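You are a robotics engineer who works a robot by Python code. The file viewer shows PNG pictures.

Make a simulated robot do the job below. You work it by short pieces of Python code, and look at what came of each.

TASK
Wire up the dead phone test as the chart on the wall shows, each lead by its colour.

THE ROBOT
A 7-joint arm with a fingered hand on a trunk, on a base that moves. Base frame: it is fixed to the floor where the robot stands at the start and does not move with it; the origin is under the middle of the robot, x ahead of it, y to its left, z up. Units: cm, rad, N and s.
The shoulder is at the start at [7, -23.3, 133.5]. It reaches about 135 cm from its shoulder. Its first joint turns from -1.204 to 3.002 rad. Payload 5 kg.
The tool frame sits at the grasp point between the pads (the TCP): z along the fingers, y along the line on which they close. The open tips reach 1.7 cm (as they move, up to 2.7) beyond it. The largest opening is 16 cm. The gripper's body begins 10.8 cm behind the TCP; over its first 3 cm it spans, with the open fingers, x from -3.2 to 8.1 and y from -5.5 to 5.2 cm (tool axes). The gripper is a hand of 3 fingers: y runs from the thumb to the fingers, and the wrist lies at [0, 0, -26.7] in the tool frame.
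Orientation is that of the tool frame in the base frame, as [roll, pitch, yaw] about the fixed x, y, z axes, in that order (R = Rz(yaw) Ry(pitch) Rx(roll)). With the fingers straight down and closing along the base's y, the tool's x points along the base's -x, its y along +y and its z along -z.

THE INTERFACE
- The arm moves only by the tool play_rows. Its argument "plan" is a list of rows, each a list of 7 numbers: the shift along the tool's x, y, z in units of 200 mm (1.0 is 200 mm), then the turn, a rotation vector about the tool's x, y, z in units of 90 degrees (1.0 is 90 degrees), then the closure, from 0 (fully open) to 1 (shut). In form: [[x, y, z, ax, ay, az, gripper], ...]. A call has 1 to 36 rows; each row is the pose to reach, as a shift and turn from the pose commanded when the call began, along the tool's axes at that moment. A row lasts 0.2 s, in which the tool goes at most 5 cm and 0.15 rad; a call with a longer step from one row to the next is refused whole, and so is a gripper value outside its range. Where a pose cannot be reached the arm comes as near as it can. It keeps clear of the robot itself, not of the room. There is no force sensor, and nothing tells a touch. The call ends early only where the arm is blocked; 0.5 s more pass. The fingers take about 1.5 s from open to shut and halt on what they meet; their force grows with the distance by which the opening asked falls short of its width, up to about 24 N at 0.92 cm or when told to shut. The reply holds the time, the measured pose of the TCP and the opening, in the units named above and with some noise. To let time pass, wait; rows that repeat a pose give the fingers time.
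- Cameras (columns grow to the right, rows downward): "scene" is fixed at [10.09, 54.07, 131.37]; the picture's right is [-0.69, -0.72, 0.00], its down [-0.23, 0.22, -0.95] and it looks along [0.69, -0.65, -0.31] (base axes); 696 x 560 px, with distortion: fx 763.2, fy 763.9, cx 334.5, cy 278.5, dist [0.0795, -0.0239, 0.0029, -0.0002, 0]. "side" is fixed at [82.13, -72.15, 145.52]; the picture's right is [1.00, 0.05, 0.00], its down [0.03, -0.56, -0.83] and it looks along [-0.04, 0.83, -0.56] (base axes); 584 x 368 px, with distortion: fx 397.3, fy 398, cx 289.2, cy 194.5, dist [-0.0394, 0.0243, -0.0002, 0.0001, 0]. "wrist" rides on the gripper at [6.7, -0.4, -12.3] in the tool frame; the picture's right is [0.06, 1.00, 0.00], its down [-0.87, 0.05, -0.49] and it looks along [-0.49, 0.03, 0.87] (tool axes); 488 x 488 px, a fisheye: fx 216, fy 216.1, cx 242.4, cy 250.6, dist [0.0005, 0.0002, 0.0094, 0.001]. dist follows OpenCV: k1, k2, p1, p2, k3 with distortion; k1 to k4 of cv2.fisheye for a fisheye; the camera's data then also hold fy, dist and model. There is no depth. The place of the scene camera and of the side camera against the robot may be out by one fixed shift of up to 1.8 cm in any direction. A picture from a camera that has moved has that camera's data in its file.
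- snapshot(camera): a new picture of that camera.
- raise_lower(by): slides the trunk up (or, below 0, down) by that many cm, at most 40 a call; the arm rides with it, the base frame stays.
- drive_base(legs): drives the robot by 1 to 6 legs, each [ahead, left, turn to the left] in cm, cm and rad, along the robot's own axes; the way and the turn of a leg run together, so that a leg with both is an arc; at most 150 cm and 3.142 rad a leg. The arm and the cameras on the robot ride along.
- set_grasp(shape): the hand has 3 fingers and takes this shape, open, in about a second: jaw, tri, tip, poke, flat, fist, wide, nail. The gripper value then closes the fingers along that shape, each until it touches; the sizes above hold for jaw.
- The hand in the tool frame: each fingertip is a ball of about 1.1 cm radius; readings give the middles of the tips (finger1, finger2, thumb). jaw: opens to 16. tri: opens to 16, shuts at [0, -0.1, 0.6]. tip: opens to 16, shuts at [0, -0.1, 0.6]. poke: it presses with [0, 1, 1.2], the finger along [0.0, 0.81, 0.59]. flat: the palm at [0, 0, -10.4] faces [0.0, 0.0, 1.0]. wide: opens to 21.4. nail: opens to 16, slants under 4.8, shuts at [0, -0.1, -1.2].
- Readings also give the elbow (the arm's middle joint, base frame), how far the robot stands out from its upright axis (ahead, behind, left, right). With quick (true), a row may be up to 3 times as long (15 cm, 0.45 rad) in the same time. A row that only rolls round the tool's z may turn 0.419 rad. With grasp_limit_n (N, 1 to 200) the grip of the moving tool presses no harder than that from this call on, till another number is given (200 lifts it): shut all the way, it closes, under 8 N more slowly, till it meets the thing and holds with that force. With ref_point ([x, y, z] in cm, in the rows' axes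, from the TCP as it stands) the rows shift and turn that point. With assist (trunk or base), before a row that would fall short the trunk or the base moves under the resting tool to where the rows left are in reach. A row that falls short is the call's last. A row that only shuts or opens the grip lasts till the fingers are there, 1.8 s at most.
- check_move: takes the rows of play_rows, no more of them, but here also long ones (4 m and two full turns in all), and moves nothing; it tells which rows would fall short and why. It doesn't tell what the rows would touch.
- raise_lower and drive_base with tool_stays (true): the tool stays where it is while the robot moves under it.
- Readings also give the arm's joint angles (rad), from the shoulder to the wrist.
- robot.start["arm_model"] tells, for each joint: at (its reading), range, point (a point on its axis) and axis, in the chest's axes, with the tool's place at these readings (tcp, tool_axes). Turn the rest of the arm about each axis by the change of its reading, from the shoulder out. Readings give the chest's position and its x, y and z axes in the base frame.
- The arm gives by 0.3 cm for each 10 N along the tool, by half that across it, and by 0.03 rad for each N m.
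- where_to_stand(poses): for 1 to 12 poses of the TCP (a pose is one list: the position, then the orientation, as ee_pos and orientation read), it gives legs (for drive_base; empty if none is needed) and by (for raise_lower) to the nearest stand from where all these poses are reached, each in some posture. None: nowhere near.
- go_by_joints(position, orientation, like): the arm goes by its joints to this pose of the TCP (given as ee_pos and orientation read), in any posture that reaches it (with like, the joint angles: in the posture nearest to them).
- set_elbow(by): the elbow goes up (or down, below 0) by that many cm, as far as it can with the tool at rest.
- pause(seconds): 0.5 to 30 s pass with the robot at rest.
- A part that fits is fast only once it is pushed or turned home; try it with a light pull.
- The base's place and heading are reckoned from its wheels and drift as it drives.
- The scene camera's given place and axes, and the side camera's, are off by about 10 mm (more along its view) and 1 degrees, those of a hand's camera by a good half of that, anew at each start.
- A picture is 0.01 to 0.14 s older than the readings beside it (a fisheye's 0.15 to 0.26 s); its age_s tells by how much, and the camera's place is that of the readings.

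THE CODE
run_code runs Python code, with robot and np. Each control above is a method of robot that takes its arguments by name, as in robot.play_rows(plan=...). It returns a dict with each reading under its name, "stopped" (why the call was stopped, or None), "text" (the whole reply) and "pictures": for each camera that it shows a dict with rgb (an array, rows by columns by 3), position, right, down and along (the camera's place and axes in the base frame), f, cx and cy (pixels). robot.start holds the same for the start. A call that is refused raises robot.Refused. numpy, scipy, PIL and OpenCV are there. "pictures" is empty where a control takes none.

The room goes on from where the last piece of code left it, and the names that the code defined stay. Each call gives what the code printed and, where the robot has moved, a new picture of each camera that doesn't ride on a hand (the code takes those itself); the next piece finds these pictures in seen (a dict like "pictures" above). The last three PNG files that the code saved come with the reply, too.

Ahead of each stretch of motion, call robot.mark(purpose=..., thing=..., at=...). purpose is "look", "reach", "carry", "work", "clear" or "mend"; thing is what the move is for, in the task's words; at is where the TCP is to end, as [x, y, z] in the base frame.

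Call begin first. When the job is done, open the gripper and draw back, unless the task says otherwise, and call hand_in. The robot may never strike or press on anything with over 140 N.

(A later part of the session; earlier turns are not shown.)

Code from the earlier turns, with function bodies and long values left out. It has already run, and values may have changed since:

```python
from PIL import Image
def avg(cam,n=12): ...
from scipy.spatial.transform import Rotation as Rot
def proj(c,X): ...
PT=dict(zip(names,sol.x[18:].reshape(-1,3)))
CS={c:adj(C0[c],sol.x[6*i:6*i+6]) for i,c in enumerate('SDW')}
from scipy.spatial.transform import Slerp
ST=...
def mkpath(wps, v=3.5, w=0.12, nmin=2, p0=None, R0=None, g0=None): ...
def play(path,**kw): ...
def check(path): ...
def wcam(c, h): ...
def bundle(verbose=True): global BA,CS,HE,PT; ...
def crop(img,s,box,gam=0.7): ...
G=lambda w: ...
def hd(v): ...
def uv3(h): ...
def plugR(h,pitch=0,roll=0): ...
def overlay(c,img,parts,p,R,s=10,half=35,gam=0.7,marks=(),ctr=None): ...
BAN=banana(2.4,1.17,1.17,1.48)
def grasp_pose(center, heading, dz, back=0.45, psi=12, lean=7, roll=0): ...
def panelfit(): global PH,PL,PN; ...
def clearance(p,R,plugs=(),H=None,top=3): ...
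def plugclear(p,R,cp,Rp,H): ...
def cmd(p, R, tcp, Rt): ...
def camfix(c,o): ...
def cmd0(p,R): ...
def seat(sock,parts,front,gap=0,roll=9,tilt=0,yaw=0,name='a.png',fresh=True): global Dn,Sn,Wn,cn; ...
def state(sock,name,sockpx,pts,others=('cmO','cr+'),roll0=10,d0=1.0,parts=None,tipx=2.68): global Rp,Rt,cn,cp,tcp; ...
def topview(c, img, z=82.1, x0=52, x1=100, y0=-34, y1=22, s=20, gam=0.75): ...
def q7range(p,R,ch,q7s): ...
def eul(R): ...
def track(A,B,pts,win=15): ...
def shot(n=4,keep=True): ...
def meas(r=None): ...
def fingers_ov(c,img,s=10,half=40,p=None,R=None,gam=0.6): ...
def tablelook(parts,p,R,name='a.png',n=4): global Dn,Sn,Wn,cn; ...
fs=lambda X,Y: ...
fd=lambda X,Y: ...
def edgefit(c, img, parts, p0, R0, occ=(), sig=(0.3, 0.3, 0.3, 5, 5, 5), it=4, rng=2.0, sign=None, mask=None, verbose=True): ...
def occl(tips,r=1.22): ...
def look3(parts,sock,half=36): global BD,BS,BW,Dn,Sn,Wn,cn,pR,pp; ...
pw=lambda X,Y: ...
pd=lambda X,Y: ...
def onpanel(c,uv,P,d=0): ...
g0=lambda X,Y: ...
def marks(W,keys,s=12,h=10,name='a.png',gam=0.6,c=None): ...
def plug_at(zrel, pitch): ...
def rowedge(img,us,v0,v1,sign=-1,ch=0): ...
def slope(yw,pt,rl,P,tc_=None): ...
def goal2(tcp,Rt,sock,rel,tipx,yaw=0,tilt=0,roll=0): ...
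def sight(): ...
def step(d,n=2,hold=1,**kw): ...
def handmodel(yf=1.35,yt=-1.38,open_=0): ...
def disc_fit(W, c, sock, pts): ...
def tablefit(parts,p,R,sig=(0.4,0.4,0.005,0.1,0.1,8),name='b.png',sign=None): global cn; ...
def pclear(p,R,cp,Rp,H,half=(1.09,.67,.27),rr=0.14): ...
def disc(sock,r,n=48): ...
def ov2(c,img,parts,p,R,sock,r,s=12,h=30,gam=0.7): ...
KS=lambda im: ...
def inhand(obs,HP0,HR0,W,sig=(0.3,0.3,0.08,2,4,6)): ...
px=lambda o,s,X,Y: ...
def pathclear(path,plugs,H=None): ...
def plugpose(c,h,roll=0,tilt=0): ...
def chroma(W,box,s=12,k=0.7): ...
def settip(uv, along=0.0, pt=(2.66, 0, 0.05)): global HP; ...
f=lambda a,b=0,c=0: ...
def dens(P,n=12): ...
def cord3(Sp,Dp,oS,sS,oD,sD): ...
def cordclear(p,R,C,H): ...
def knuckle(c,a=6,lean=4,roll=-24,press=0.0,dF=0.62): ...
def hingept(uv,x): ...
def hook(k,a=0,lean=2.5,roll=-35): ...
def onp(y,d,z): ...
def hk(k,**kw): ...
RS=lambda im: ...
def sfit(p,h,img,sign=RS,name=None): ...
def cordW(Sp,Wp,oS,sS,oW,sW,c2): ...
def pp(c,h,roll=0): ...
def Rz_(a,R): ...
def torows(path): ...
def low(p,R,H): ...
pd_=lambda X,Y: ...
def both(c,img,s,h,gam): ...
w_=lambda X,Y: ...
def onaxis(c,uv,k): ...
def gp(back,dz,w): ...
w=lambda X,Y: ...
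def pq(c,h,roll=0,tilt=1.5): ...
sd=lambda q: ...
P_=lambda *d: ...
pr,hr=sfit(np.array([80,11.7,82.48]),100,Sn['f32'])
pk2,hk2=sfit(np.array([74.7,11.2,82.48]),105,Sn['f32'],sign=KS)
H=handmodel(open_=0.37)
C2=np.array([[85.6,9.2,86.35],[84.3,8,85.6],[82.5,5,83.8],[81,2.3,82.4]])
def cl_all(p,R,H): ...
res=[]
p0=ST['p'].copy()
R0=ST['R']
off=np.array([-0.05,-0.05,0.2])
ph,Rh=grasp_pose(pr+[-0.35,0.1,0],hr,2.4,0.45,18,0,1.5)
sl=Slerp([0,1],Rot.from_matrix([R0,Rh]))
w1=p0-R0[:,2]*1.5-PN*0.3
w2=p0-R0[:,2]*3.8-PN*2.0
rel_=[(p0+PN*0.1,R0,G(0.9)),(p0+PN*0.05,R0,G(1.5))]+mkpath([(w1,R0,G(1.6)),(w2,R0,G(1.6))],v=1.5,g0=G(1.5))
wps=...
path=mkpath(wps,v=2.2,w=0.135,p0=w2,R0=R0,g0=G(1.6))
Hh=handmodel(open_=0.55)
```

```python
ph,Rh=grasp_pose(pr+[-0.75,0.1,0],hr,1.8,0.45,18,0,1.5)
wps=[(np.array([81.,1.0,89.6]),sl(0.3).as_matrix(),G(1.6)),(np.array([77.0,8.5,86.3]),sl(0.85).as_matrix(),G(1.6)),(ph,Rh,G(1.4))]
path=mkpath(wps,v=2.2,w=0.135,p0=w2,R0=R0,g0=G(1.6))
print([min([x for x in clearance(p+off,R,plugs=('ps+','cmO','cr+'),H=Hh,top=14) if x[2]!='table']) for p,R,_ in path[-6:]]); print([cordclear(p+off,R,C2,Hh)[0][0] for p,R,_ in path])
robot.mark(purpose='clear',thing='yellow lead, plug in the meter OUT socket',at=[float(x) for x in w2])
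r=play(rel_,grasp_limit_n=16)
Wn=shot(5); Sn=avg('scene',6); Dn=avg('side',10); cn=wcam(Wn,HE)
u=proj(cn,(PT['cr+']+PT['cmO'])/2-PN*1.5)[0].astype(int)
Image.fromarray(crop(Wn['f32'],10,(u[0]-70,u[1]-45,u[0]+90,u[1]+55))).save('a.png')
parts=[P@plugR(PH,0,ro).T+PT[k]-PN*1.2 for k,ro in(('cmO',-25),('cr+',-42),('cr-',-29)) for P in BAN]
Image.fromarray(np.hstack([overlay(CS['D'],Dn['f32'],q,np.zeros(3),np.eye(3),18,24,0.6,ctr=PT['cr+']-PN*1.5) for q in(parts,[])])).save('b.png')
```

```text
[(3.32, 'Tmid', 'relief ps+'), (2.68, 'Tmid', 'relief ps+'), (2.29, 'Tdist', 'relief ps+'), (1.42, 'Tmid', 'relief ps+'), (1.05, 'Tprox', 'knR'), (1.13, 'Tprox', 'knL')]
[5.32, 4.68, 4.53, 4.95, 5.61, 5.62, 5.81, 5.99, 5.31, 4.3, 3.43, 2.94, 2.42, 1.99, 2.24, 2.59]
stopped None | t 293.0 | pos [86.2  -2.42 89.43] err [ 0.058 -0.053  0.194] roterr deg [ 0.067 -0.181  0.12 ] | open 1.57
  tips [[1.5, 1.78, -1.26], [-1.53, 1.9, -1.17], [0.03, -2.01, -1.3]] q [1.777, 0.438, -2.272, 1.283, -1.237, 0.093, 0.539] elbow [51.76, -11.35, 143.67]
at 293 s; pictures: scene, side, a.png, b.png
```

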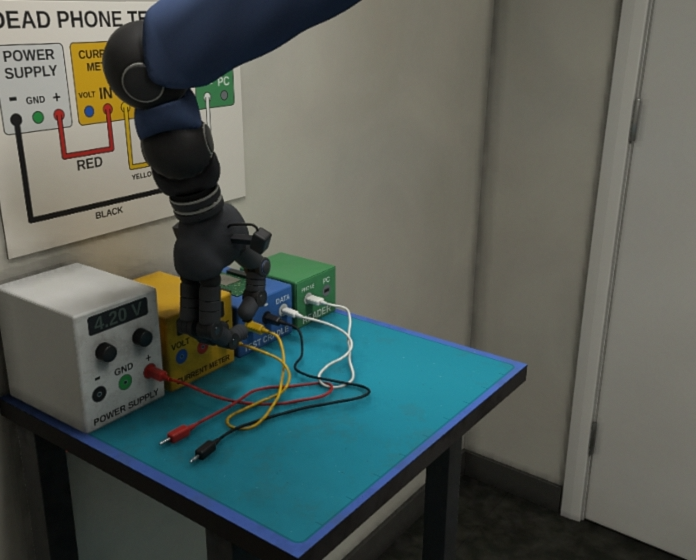

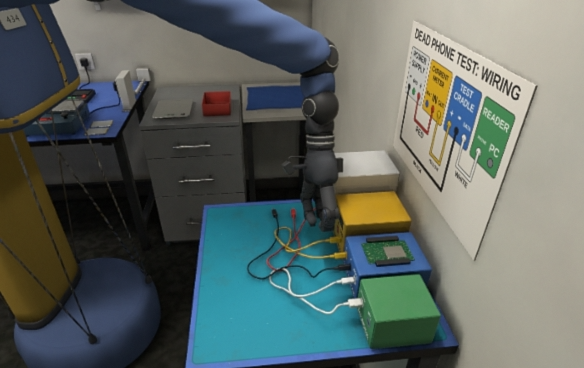

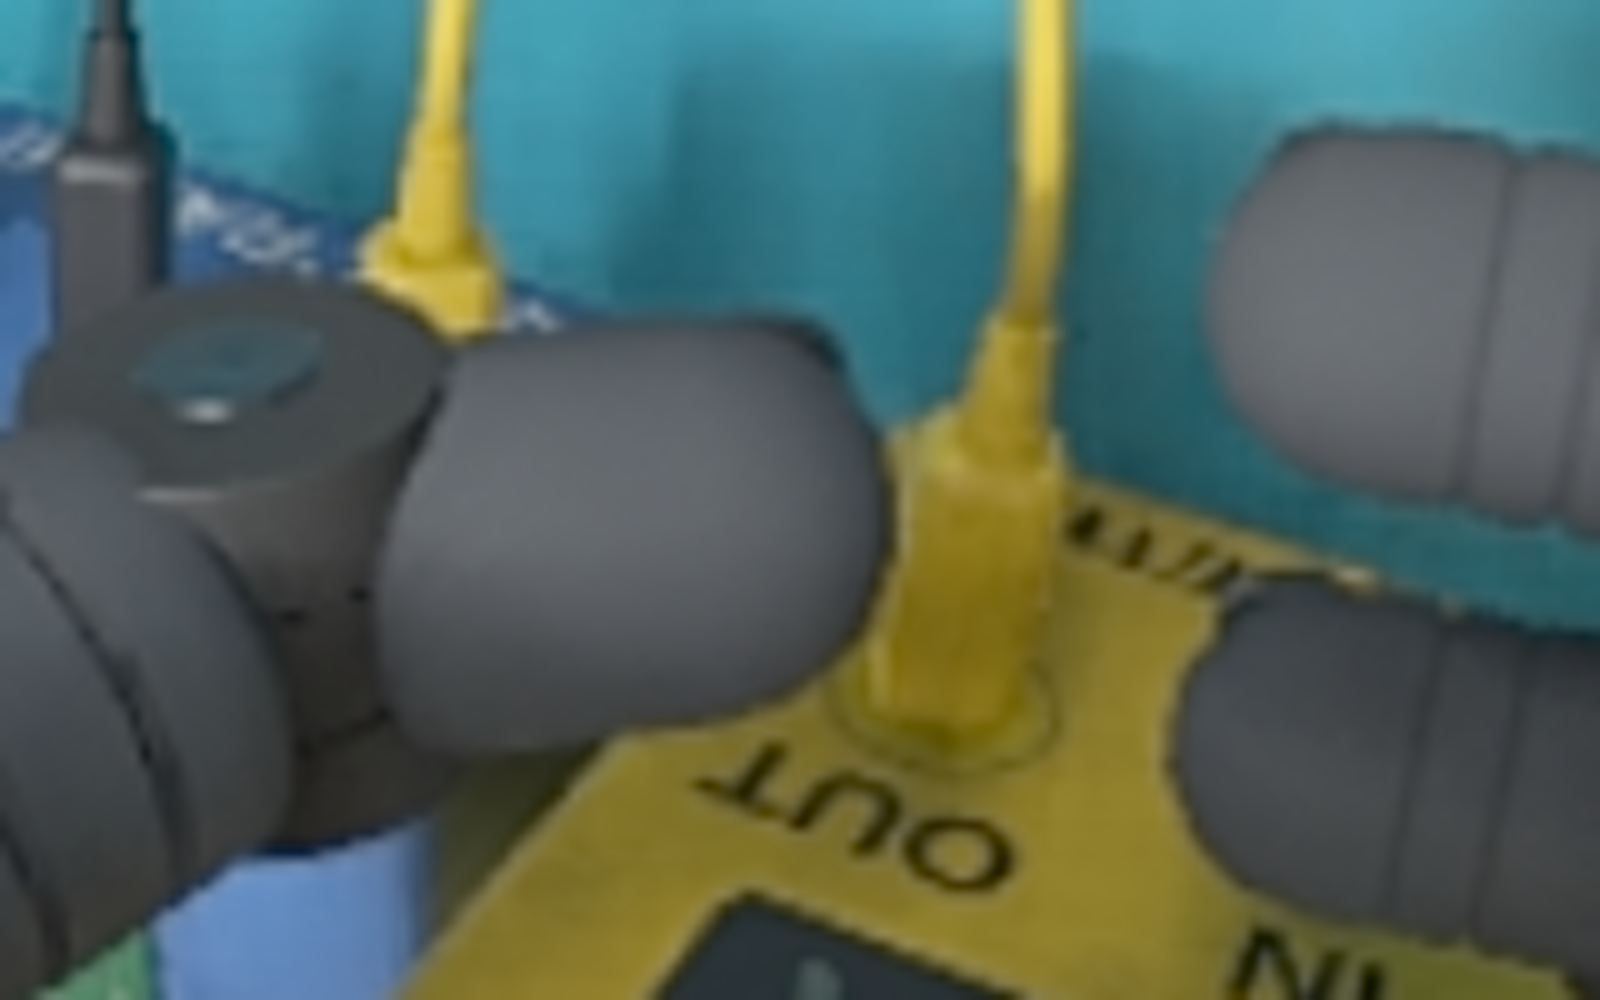

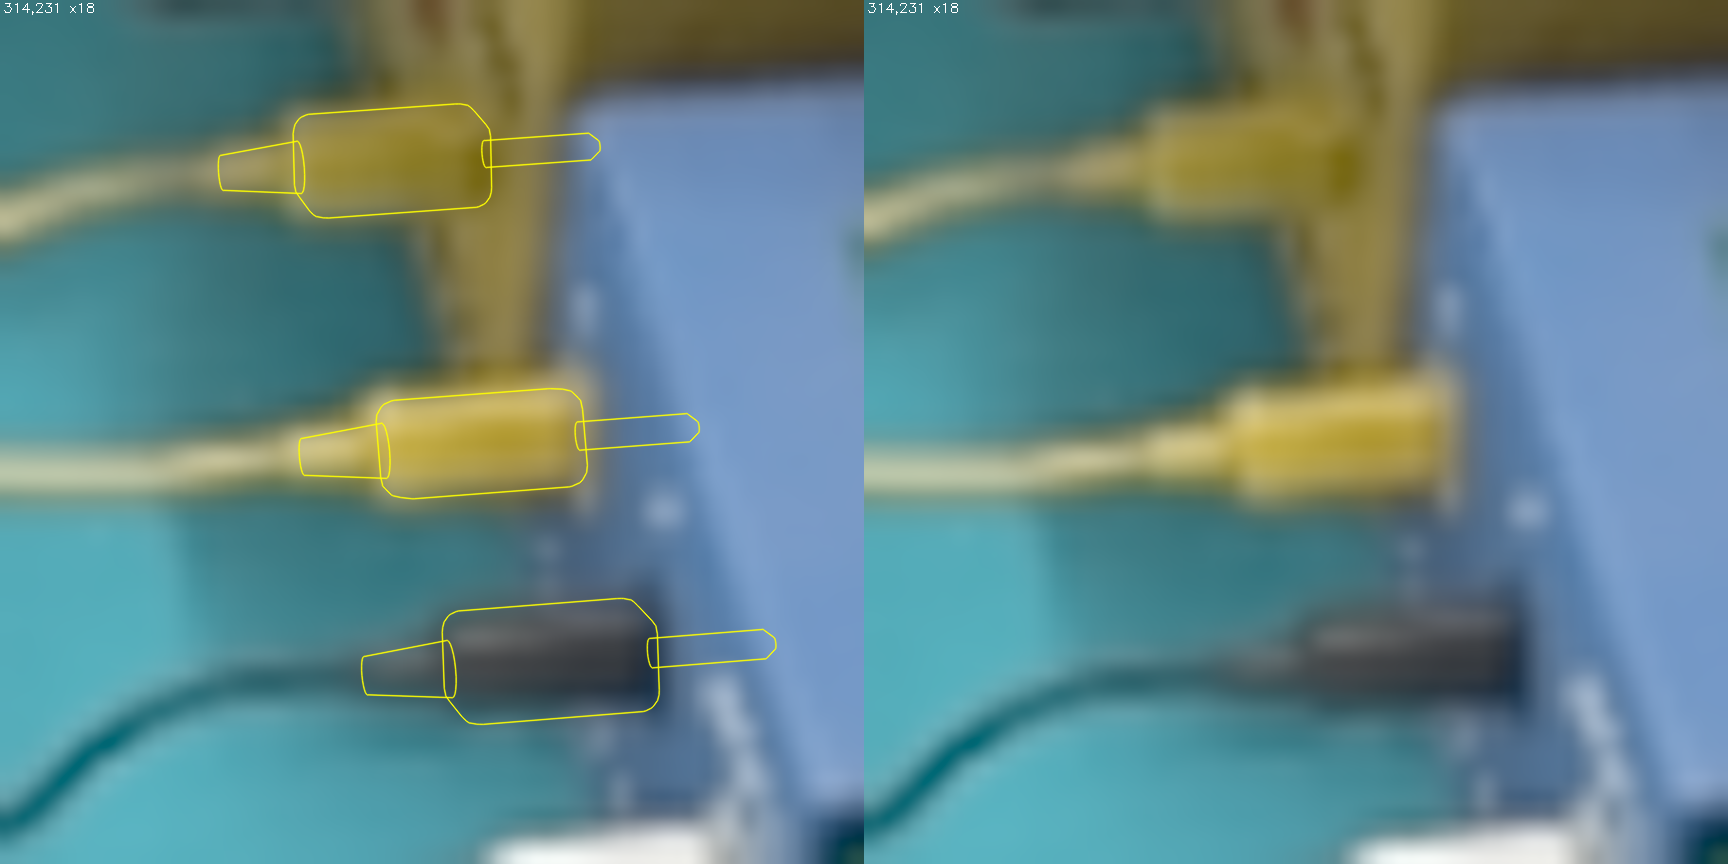

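```python
o_=(u[0]-70,u[1]-45); w_=lambda X,Y:px(o_,10,X,Y)
cq,tq,Rq=camfix(Wn,{'cmO':w_(941,703)})
print('y1',onaxis(cq,w_(1024,320),'cmO'),'y2',onaxis(cq,w_(438,135),'cr+'),'k1',onaxis(cq,w_(110,38),'cr-'))
robot.mark(purpose='reach',thing='red lead, free plug',at=[float(x) for x in ph])
r=play(path)
tablelook(BAN,pr,plugR(hr))
prw,Rw=tablefit(BAN,pr,plugR(hr)); hrw=hd(Rw[:,0])
Image.fromarray(crop(Wn['f32'],3,(0,0,488,488))).save('c.png')
```

```text
shift [-0.05   0.183 -0.064] res [0.7 0. ]
y1 (np.float64(3.74), array([-3.74,  0.  , -0.  ])) y2 (np.float64(3.69), array([-3.69, -0.07,  0.04])) k1 (np.float64(3.6), array([-3.6 , -0.06,  0.05]))
stopped None | t 296.7 | pos [79.18 10.71 84.  ] err [ 0.024 -0.2    0.326] roterr deg [-0.006 -0.146 -0.242] | open 1.52
  tips [[1.47, 1.76, -1.16], [-1.48, 1.83, -1.23], [0.03, -1.89, -1.28]] q [1.716, 0.494, -2.18, 1.452, -1.063, 0.197, -1.005] elbow [51.08, -13.83, 140.51]
tcp [79.303 10.755 83.914] tips (B,F,T) in plug frame [array([-3.1 ,  1.6 ,  2.62]), array([-0.32,  2.57,  2.72]), array([-0.61, -1.43,  2.67])]
edge fit change [ 0.02  0.02  0.   -0.01 -0.   -0.5 ] n 88 rms px 0.38 mean -0.21
edge fit change [-0.   -0.    0.   -0.01 -0.    0.  ] n 88 rms px 0.38 mean -0.21
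plug [79.587 11.973 82.481] heading 94.5 offset [ 0.147 -0.155  0.239]
at 297 s; pictures: scene, side, a.png, b.png, c.png
```

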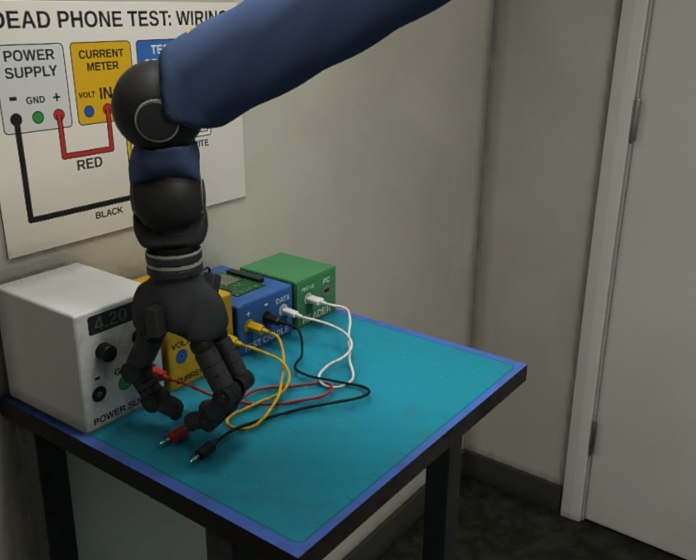

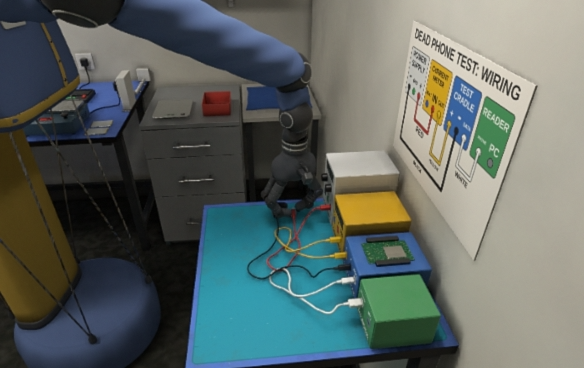

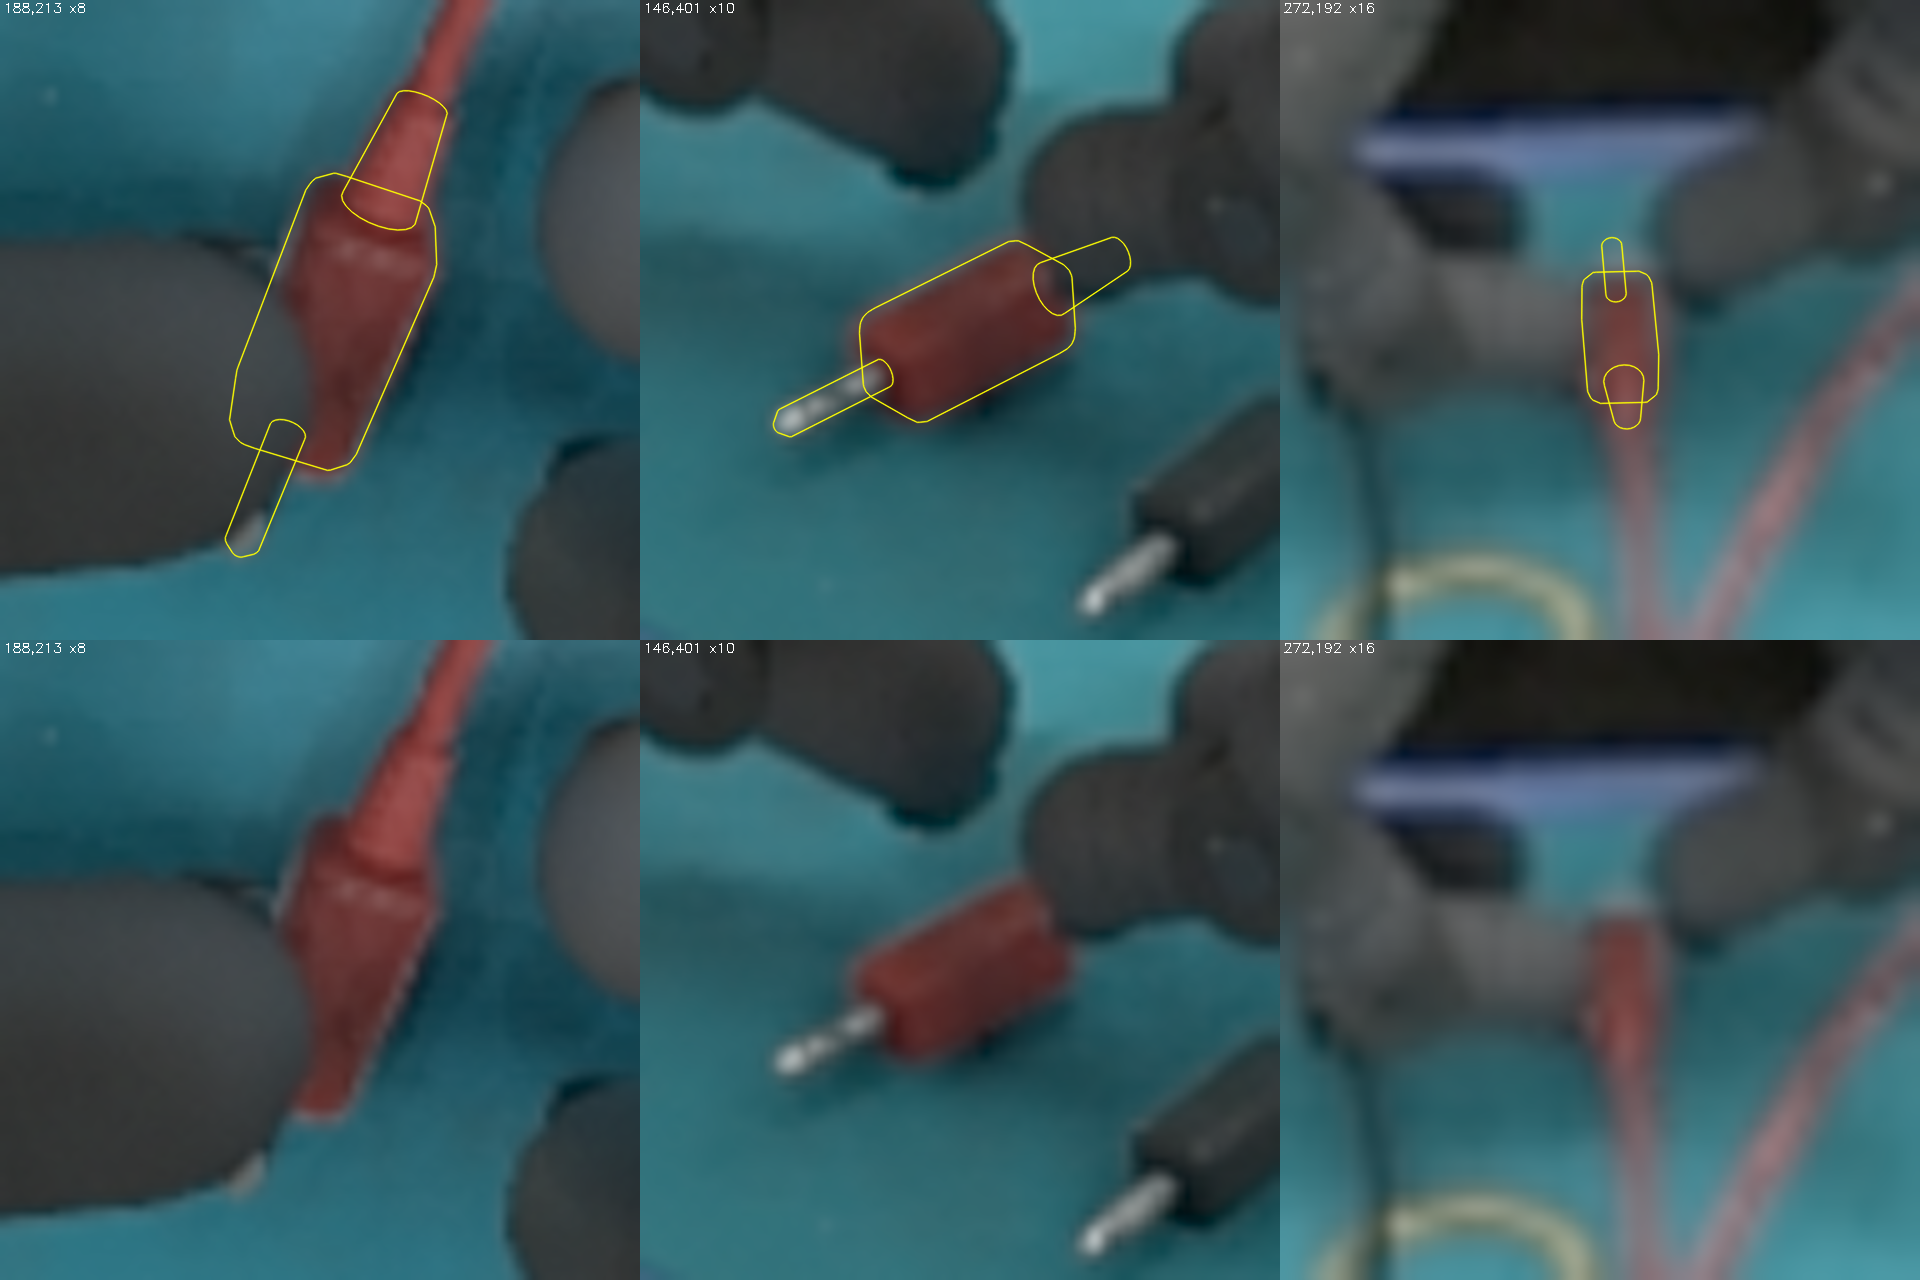

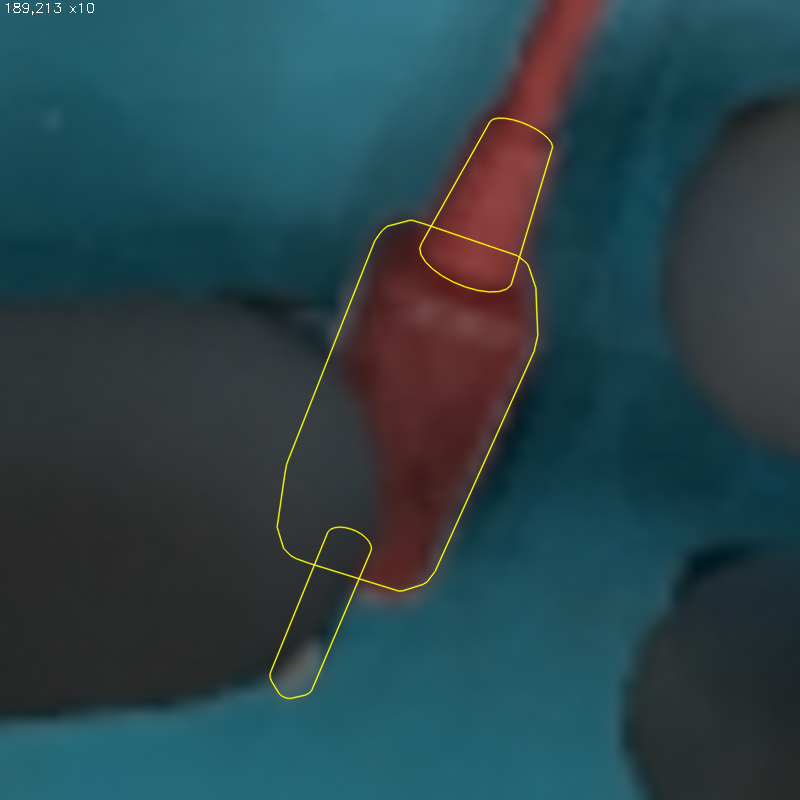

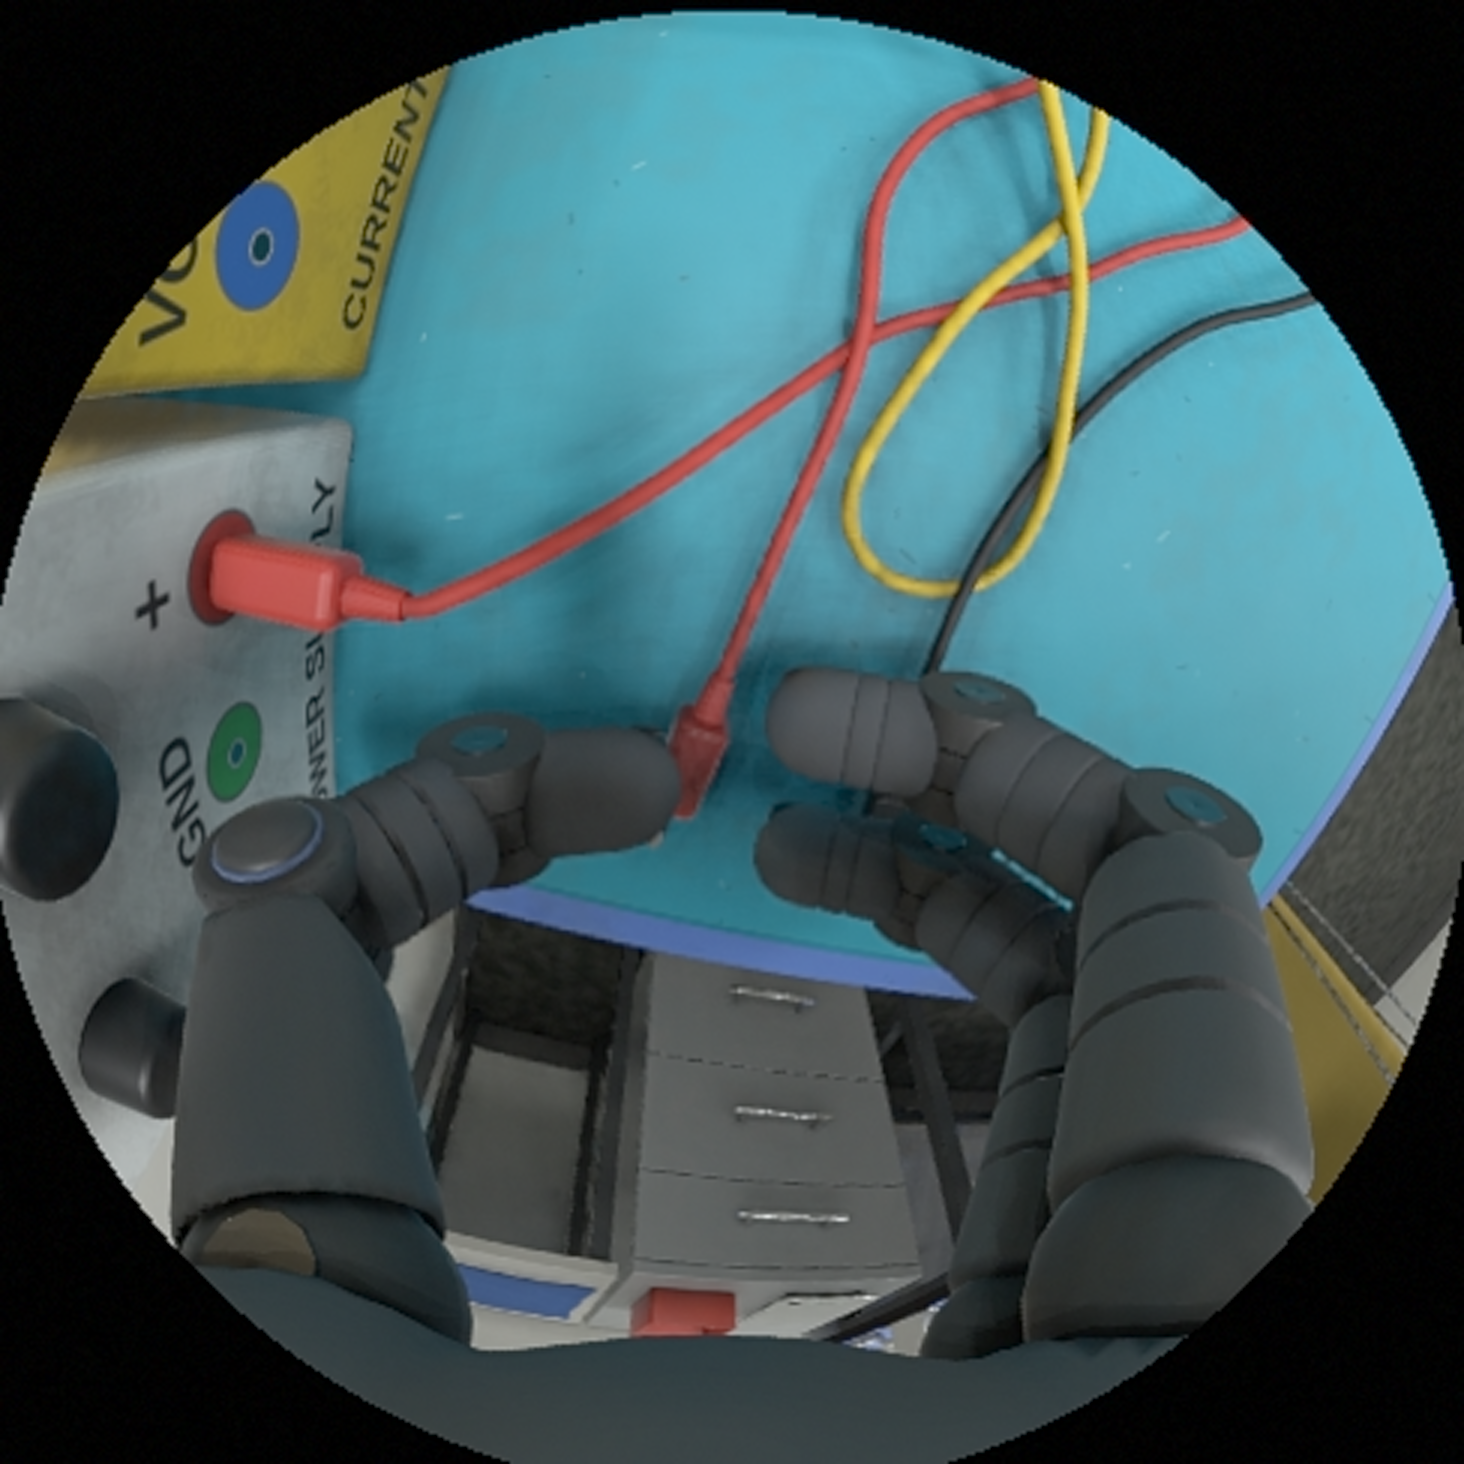

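```python
off=np.array([0.08,-0.15,0])
def gp(hh,sh,dz,w,roll=3):
    p,R=grasp_pose(prw-off+sh*uv3(hrw-90),hh-10,dz-0.2,0.45,10,0,roll); return p,R,G(w)
wps=[gp(112,-0.05,1.2,1.3),gp(114,0.05,0.47,1.2),gp(126,0.15,0.38,1.2),gp(136,0.25,0.2,1.2),gp(137,0.25,0.0,1.2,2.5)]
path=mkpath(wps,v=0.7,w=0.09); print(len(path))
for p,R,_ in path: print(cl_all(p+off+[0,0,0.2],R,H))
robot.mark(purpose='reach',thing='red lead, free plug',at=[float(x) for x in path[-1][0]])
r=play(path)
pe=prw+0.25*uv3(hrw-90)
tablelook(BAN,pe,plugR(122))
Image.fromarray(crop(Wn['f32'],5,(140,170,380,340))).save('c.png')
```

```text
9
((1.26, 'Fdist', 'body'), (1.06, 'Tprox', 'knL'), (2.38, 'Tmid'))
((0.96, 'Fdist', 'body'), (0.64, 'Tprox', 'ps'), (2.27, 'Tmid'))
((0.33, 'Fmid', 'body'), (0.47, 'Tprox', 'ps'), (2.33, 'Tprox'))
((0.14, 'Fmid', 'body'), (0.4, 'Tprox', 'ps'), (2.64, 'Tprox'))
((0.11, 'Fmid', 'body'), (0.38, 'Tprox', 'ps'), (3.14, 'Tprox'))
((0.25, 'Fmid', 'body'), (0.42, 'Tprox', 'ps'), (2.99, 'Bdist'))
((0.47, 'Fmid', 'cord'), (0.51, 'Tprox', 'ps'), (2.78, 'Bdist'))
((0.4, 'Fmid', 'cord'), (0.66, 'Tprox', 'ps'), (2.62, 'Bdist'))
((0.21, 'Fmid', 'cord'), (0.74, 'Tprox', 'ps'), (2.59, 'Bmid'))
stopped None | t 298.9 | pos [80.6  11.22 82.13] err [ 0.066 -0.021  0.455] roterr deg [-0.127 -0.084  0.038] | open 1.23
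  tips [[1.51, 1.79, -1.11], [-1.48, 1.58, -1.18], [-0.05, -1.82, -1.3]] q [1.672, 0.442, -2.197, 1.367, -1.056, 0.208, -1.45] elbow [52.13, -11.0, 139.86]
tcp [80.564 11.064 82.08 ] tips (B,F,T) in plug frame [array([-3.09,  1.16,  0.78]), array([-0.15,  1.73,  0.85]), array([-0.64, -1.92,  0.82])]
at 299 s; pictures: scene, side, a.png, c.png
```

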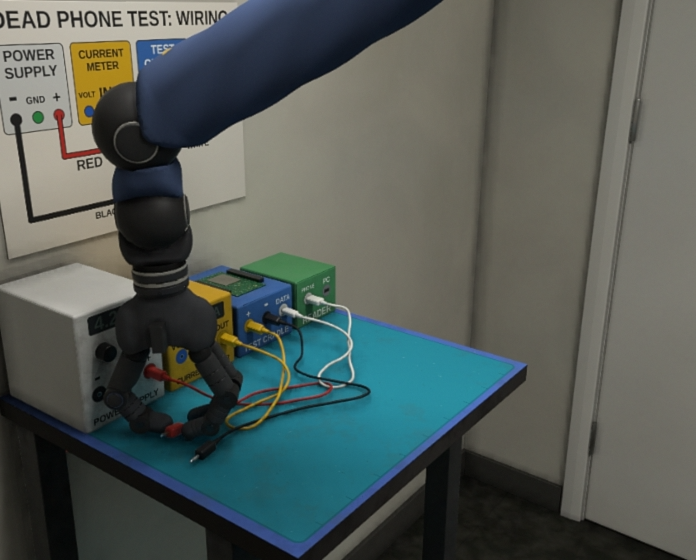

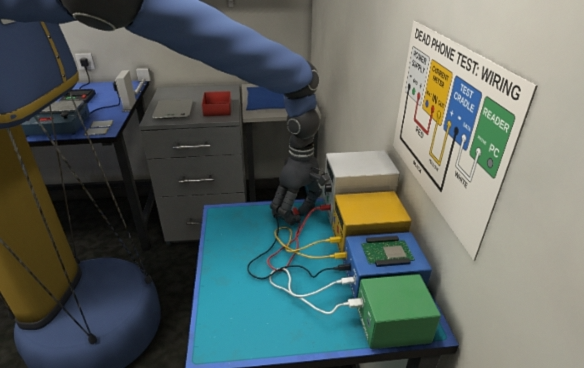

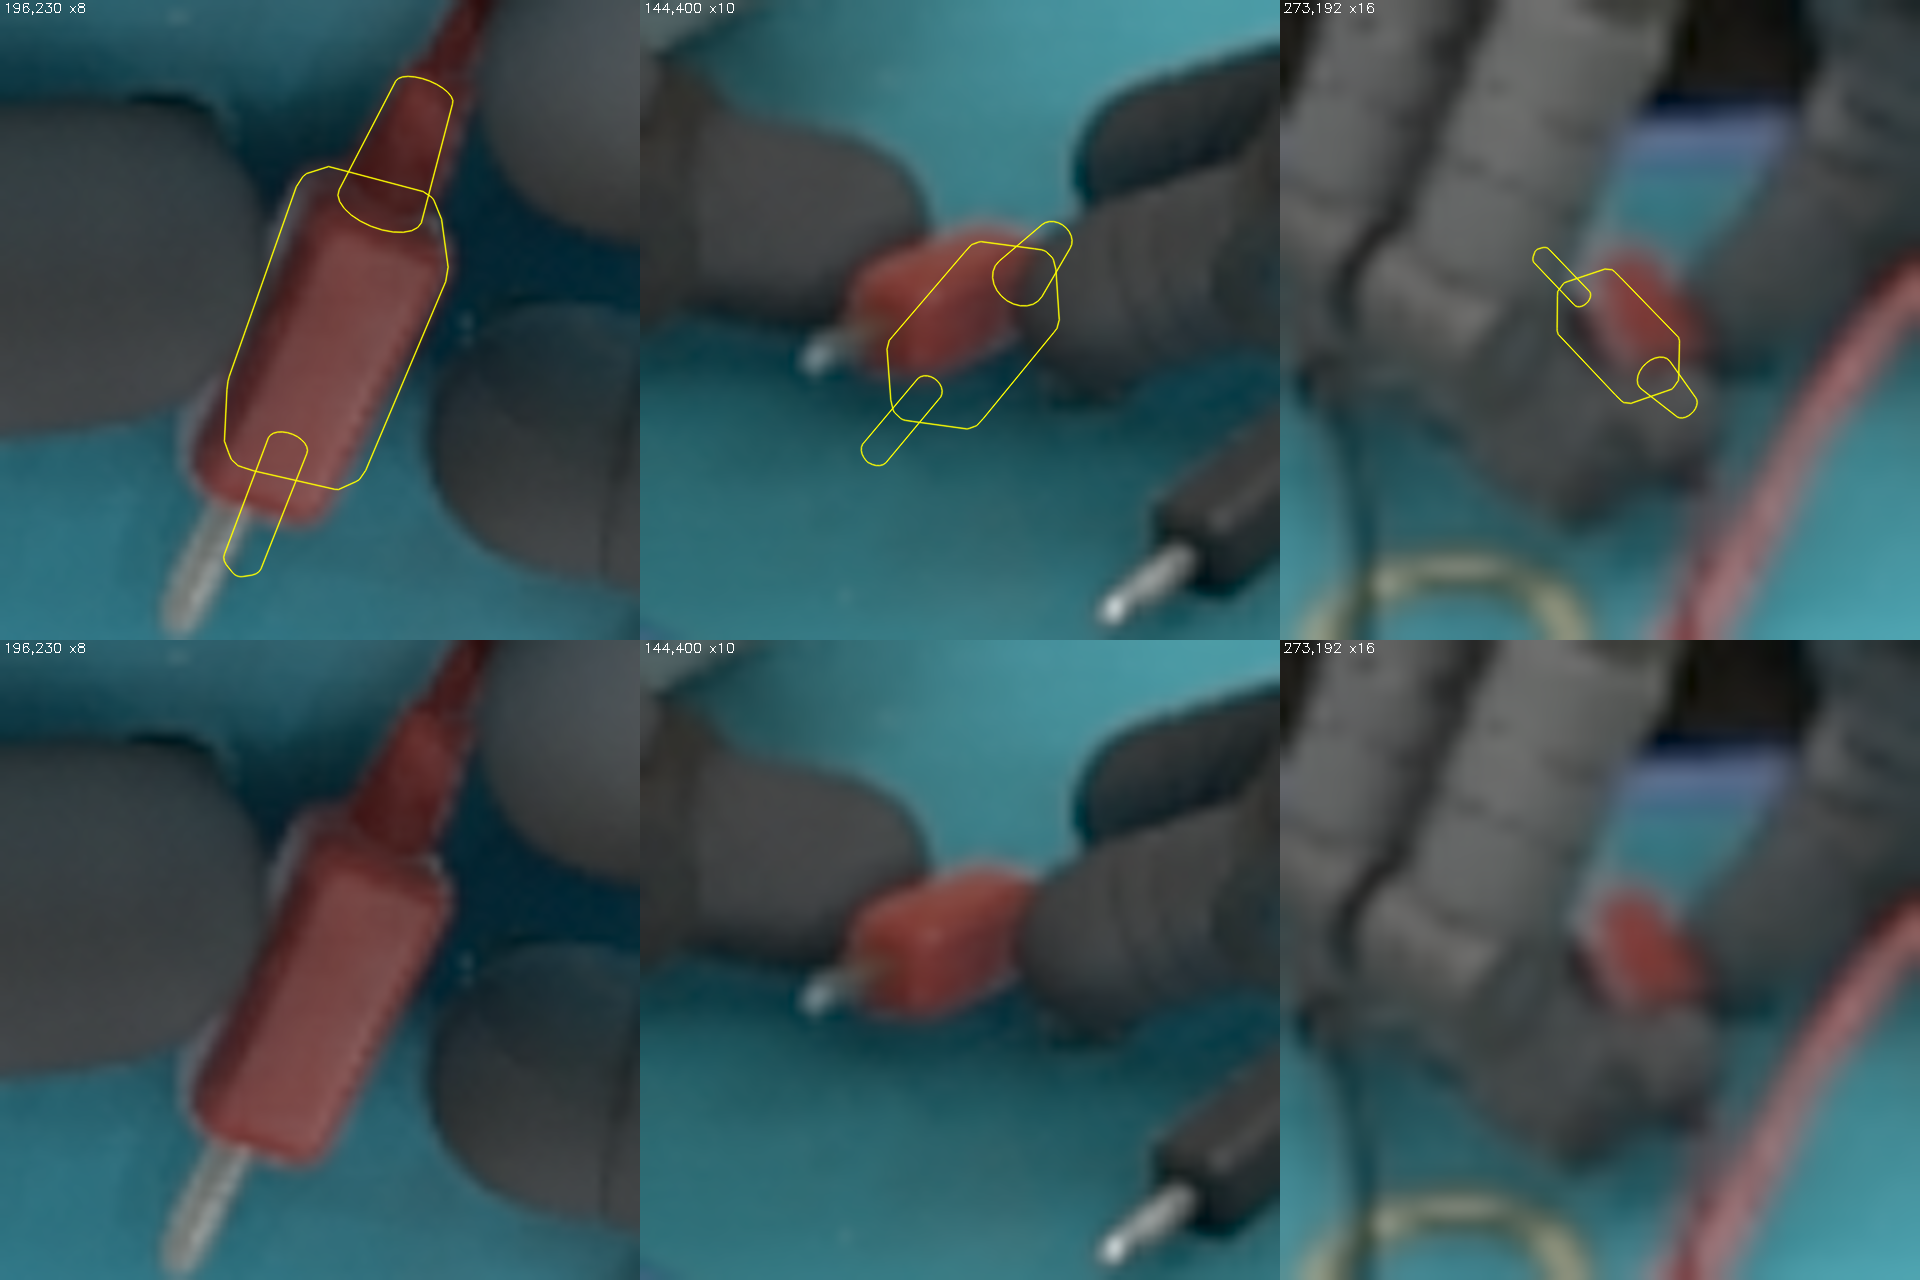

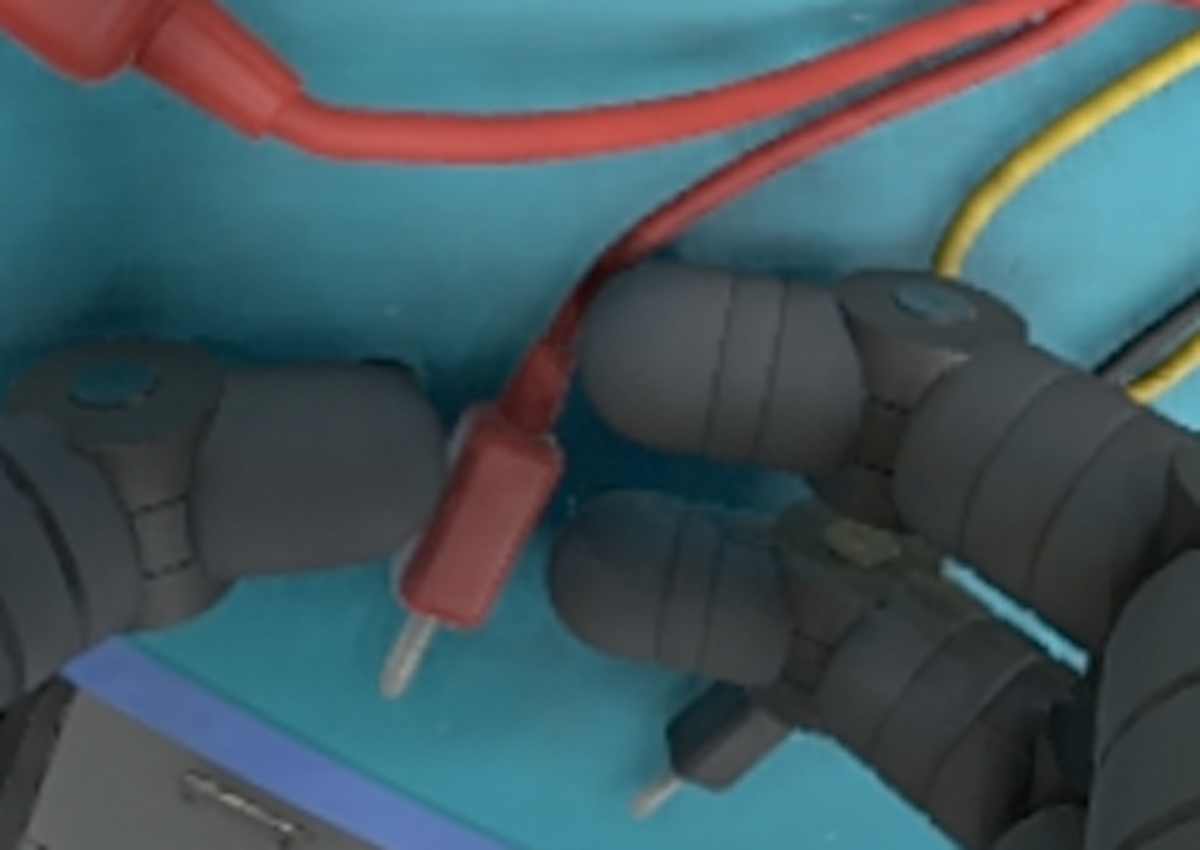

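```python
w=lambda X,Y:px((196,230),8,X,Y); s=lambda X,Y:px((144,400),10,X-640,Y)
obs=[(cn,(2.66,0,0.05),w(178,632),0.3),(cn,(1.9,0,0),w(212,555),[0.3,3]),(cn,(-2.3,0,0),w(446,72),[0.5,1.5]),(cn,(-1.15,0,0.58),w(388,252),[1,1]),(CS['S'],(2.6,0,0),s(812,364),0.4),(CS['S'],(1.2,0,0),s(880,330),0.8)]
hp,hr_=inhand(obs,np.array([-1.3,-0.3,-0.5]),np.diag([-1,1,-1])@plugR(-20,8,-2.5),Wn,sig=(0.5,0.5,0.4,0.1,10,10))
pc=Wn['tcp']+Wn['Rt']@hp; Rc=Wn['Rt']@hr_; print(pc,hd(Rc[:,0]),np.degrees(np.arcsin(Rc[2,0])))
print([(Rc.T@(Wn['tcp']+Wn['Rt']@t-pc)).round(2) for t in Wn['tips']])
Image.fromarray(np.hstack([overlay(cn,Wn['f32'],BAN,pc,Rc,9,45,0.7),overlay(CS['S'],Sn['f32'],BAN,pc,Rc,15,27,0.55)])).save('a.png')
u=proj(CS['S'],pc)[0].astype(int); Image.fromarray(crop(Sn['f32'],12,(u[0]-55,u[1]-45,u[0]+75,u[1]+40),0.5)).save('b.png')
```

```text
HP [-1.123 -0.313 -0.781] yaw -23.3 tilt 14.5 roll -1.9 res [-1.5  0.2 -0.4  0.  -0.3  1.1  0.  -0.3  3.6  0.4  2.3  0.2]
[79.979 12.079 82.853] 113.24988429081696 13.832926452661324
[array([-3.06,  0.85,  1.16]), array([-0.31,  1.86,  0.55]), array([-0.25, -1.83,  0.54])]
at 299 s; pictures: a.png, b.png
```

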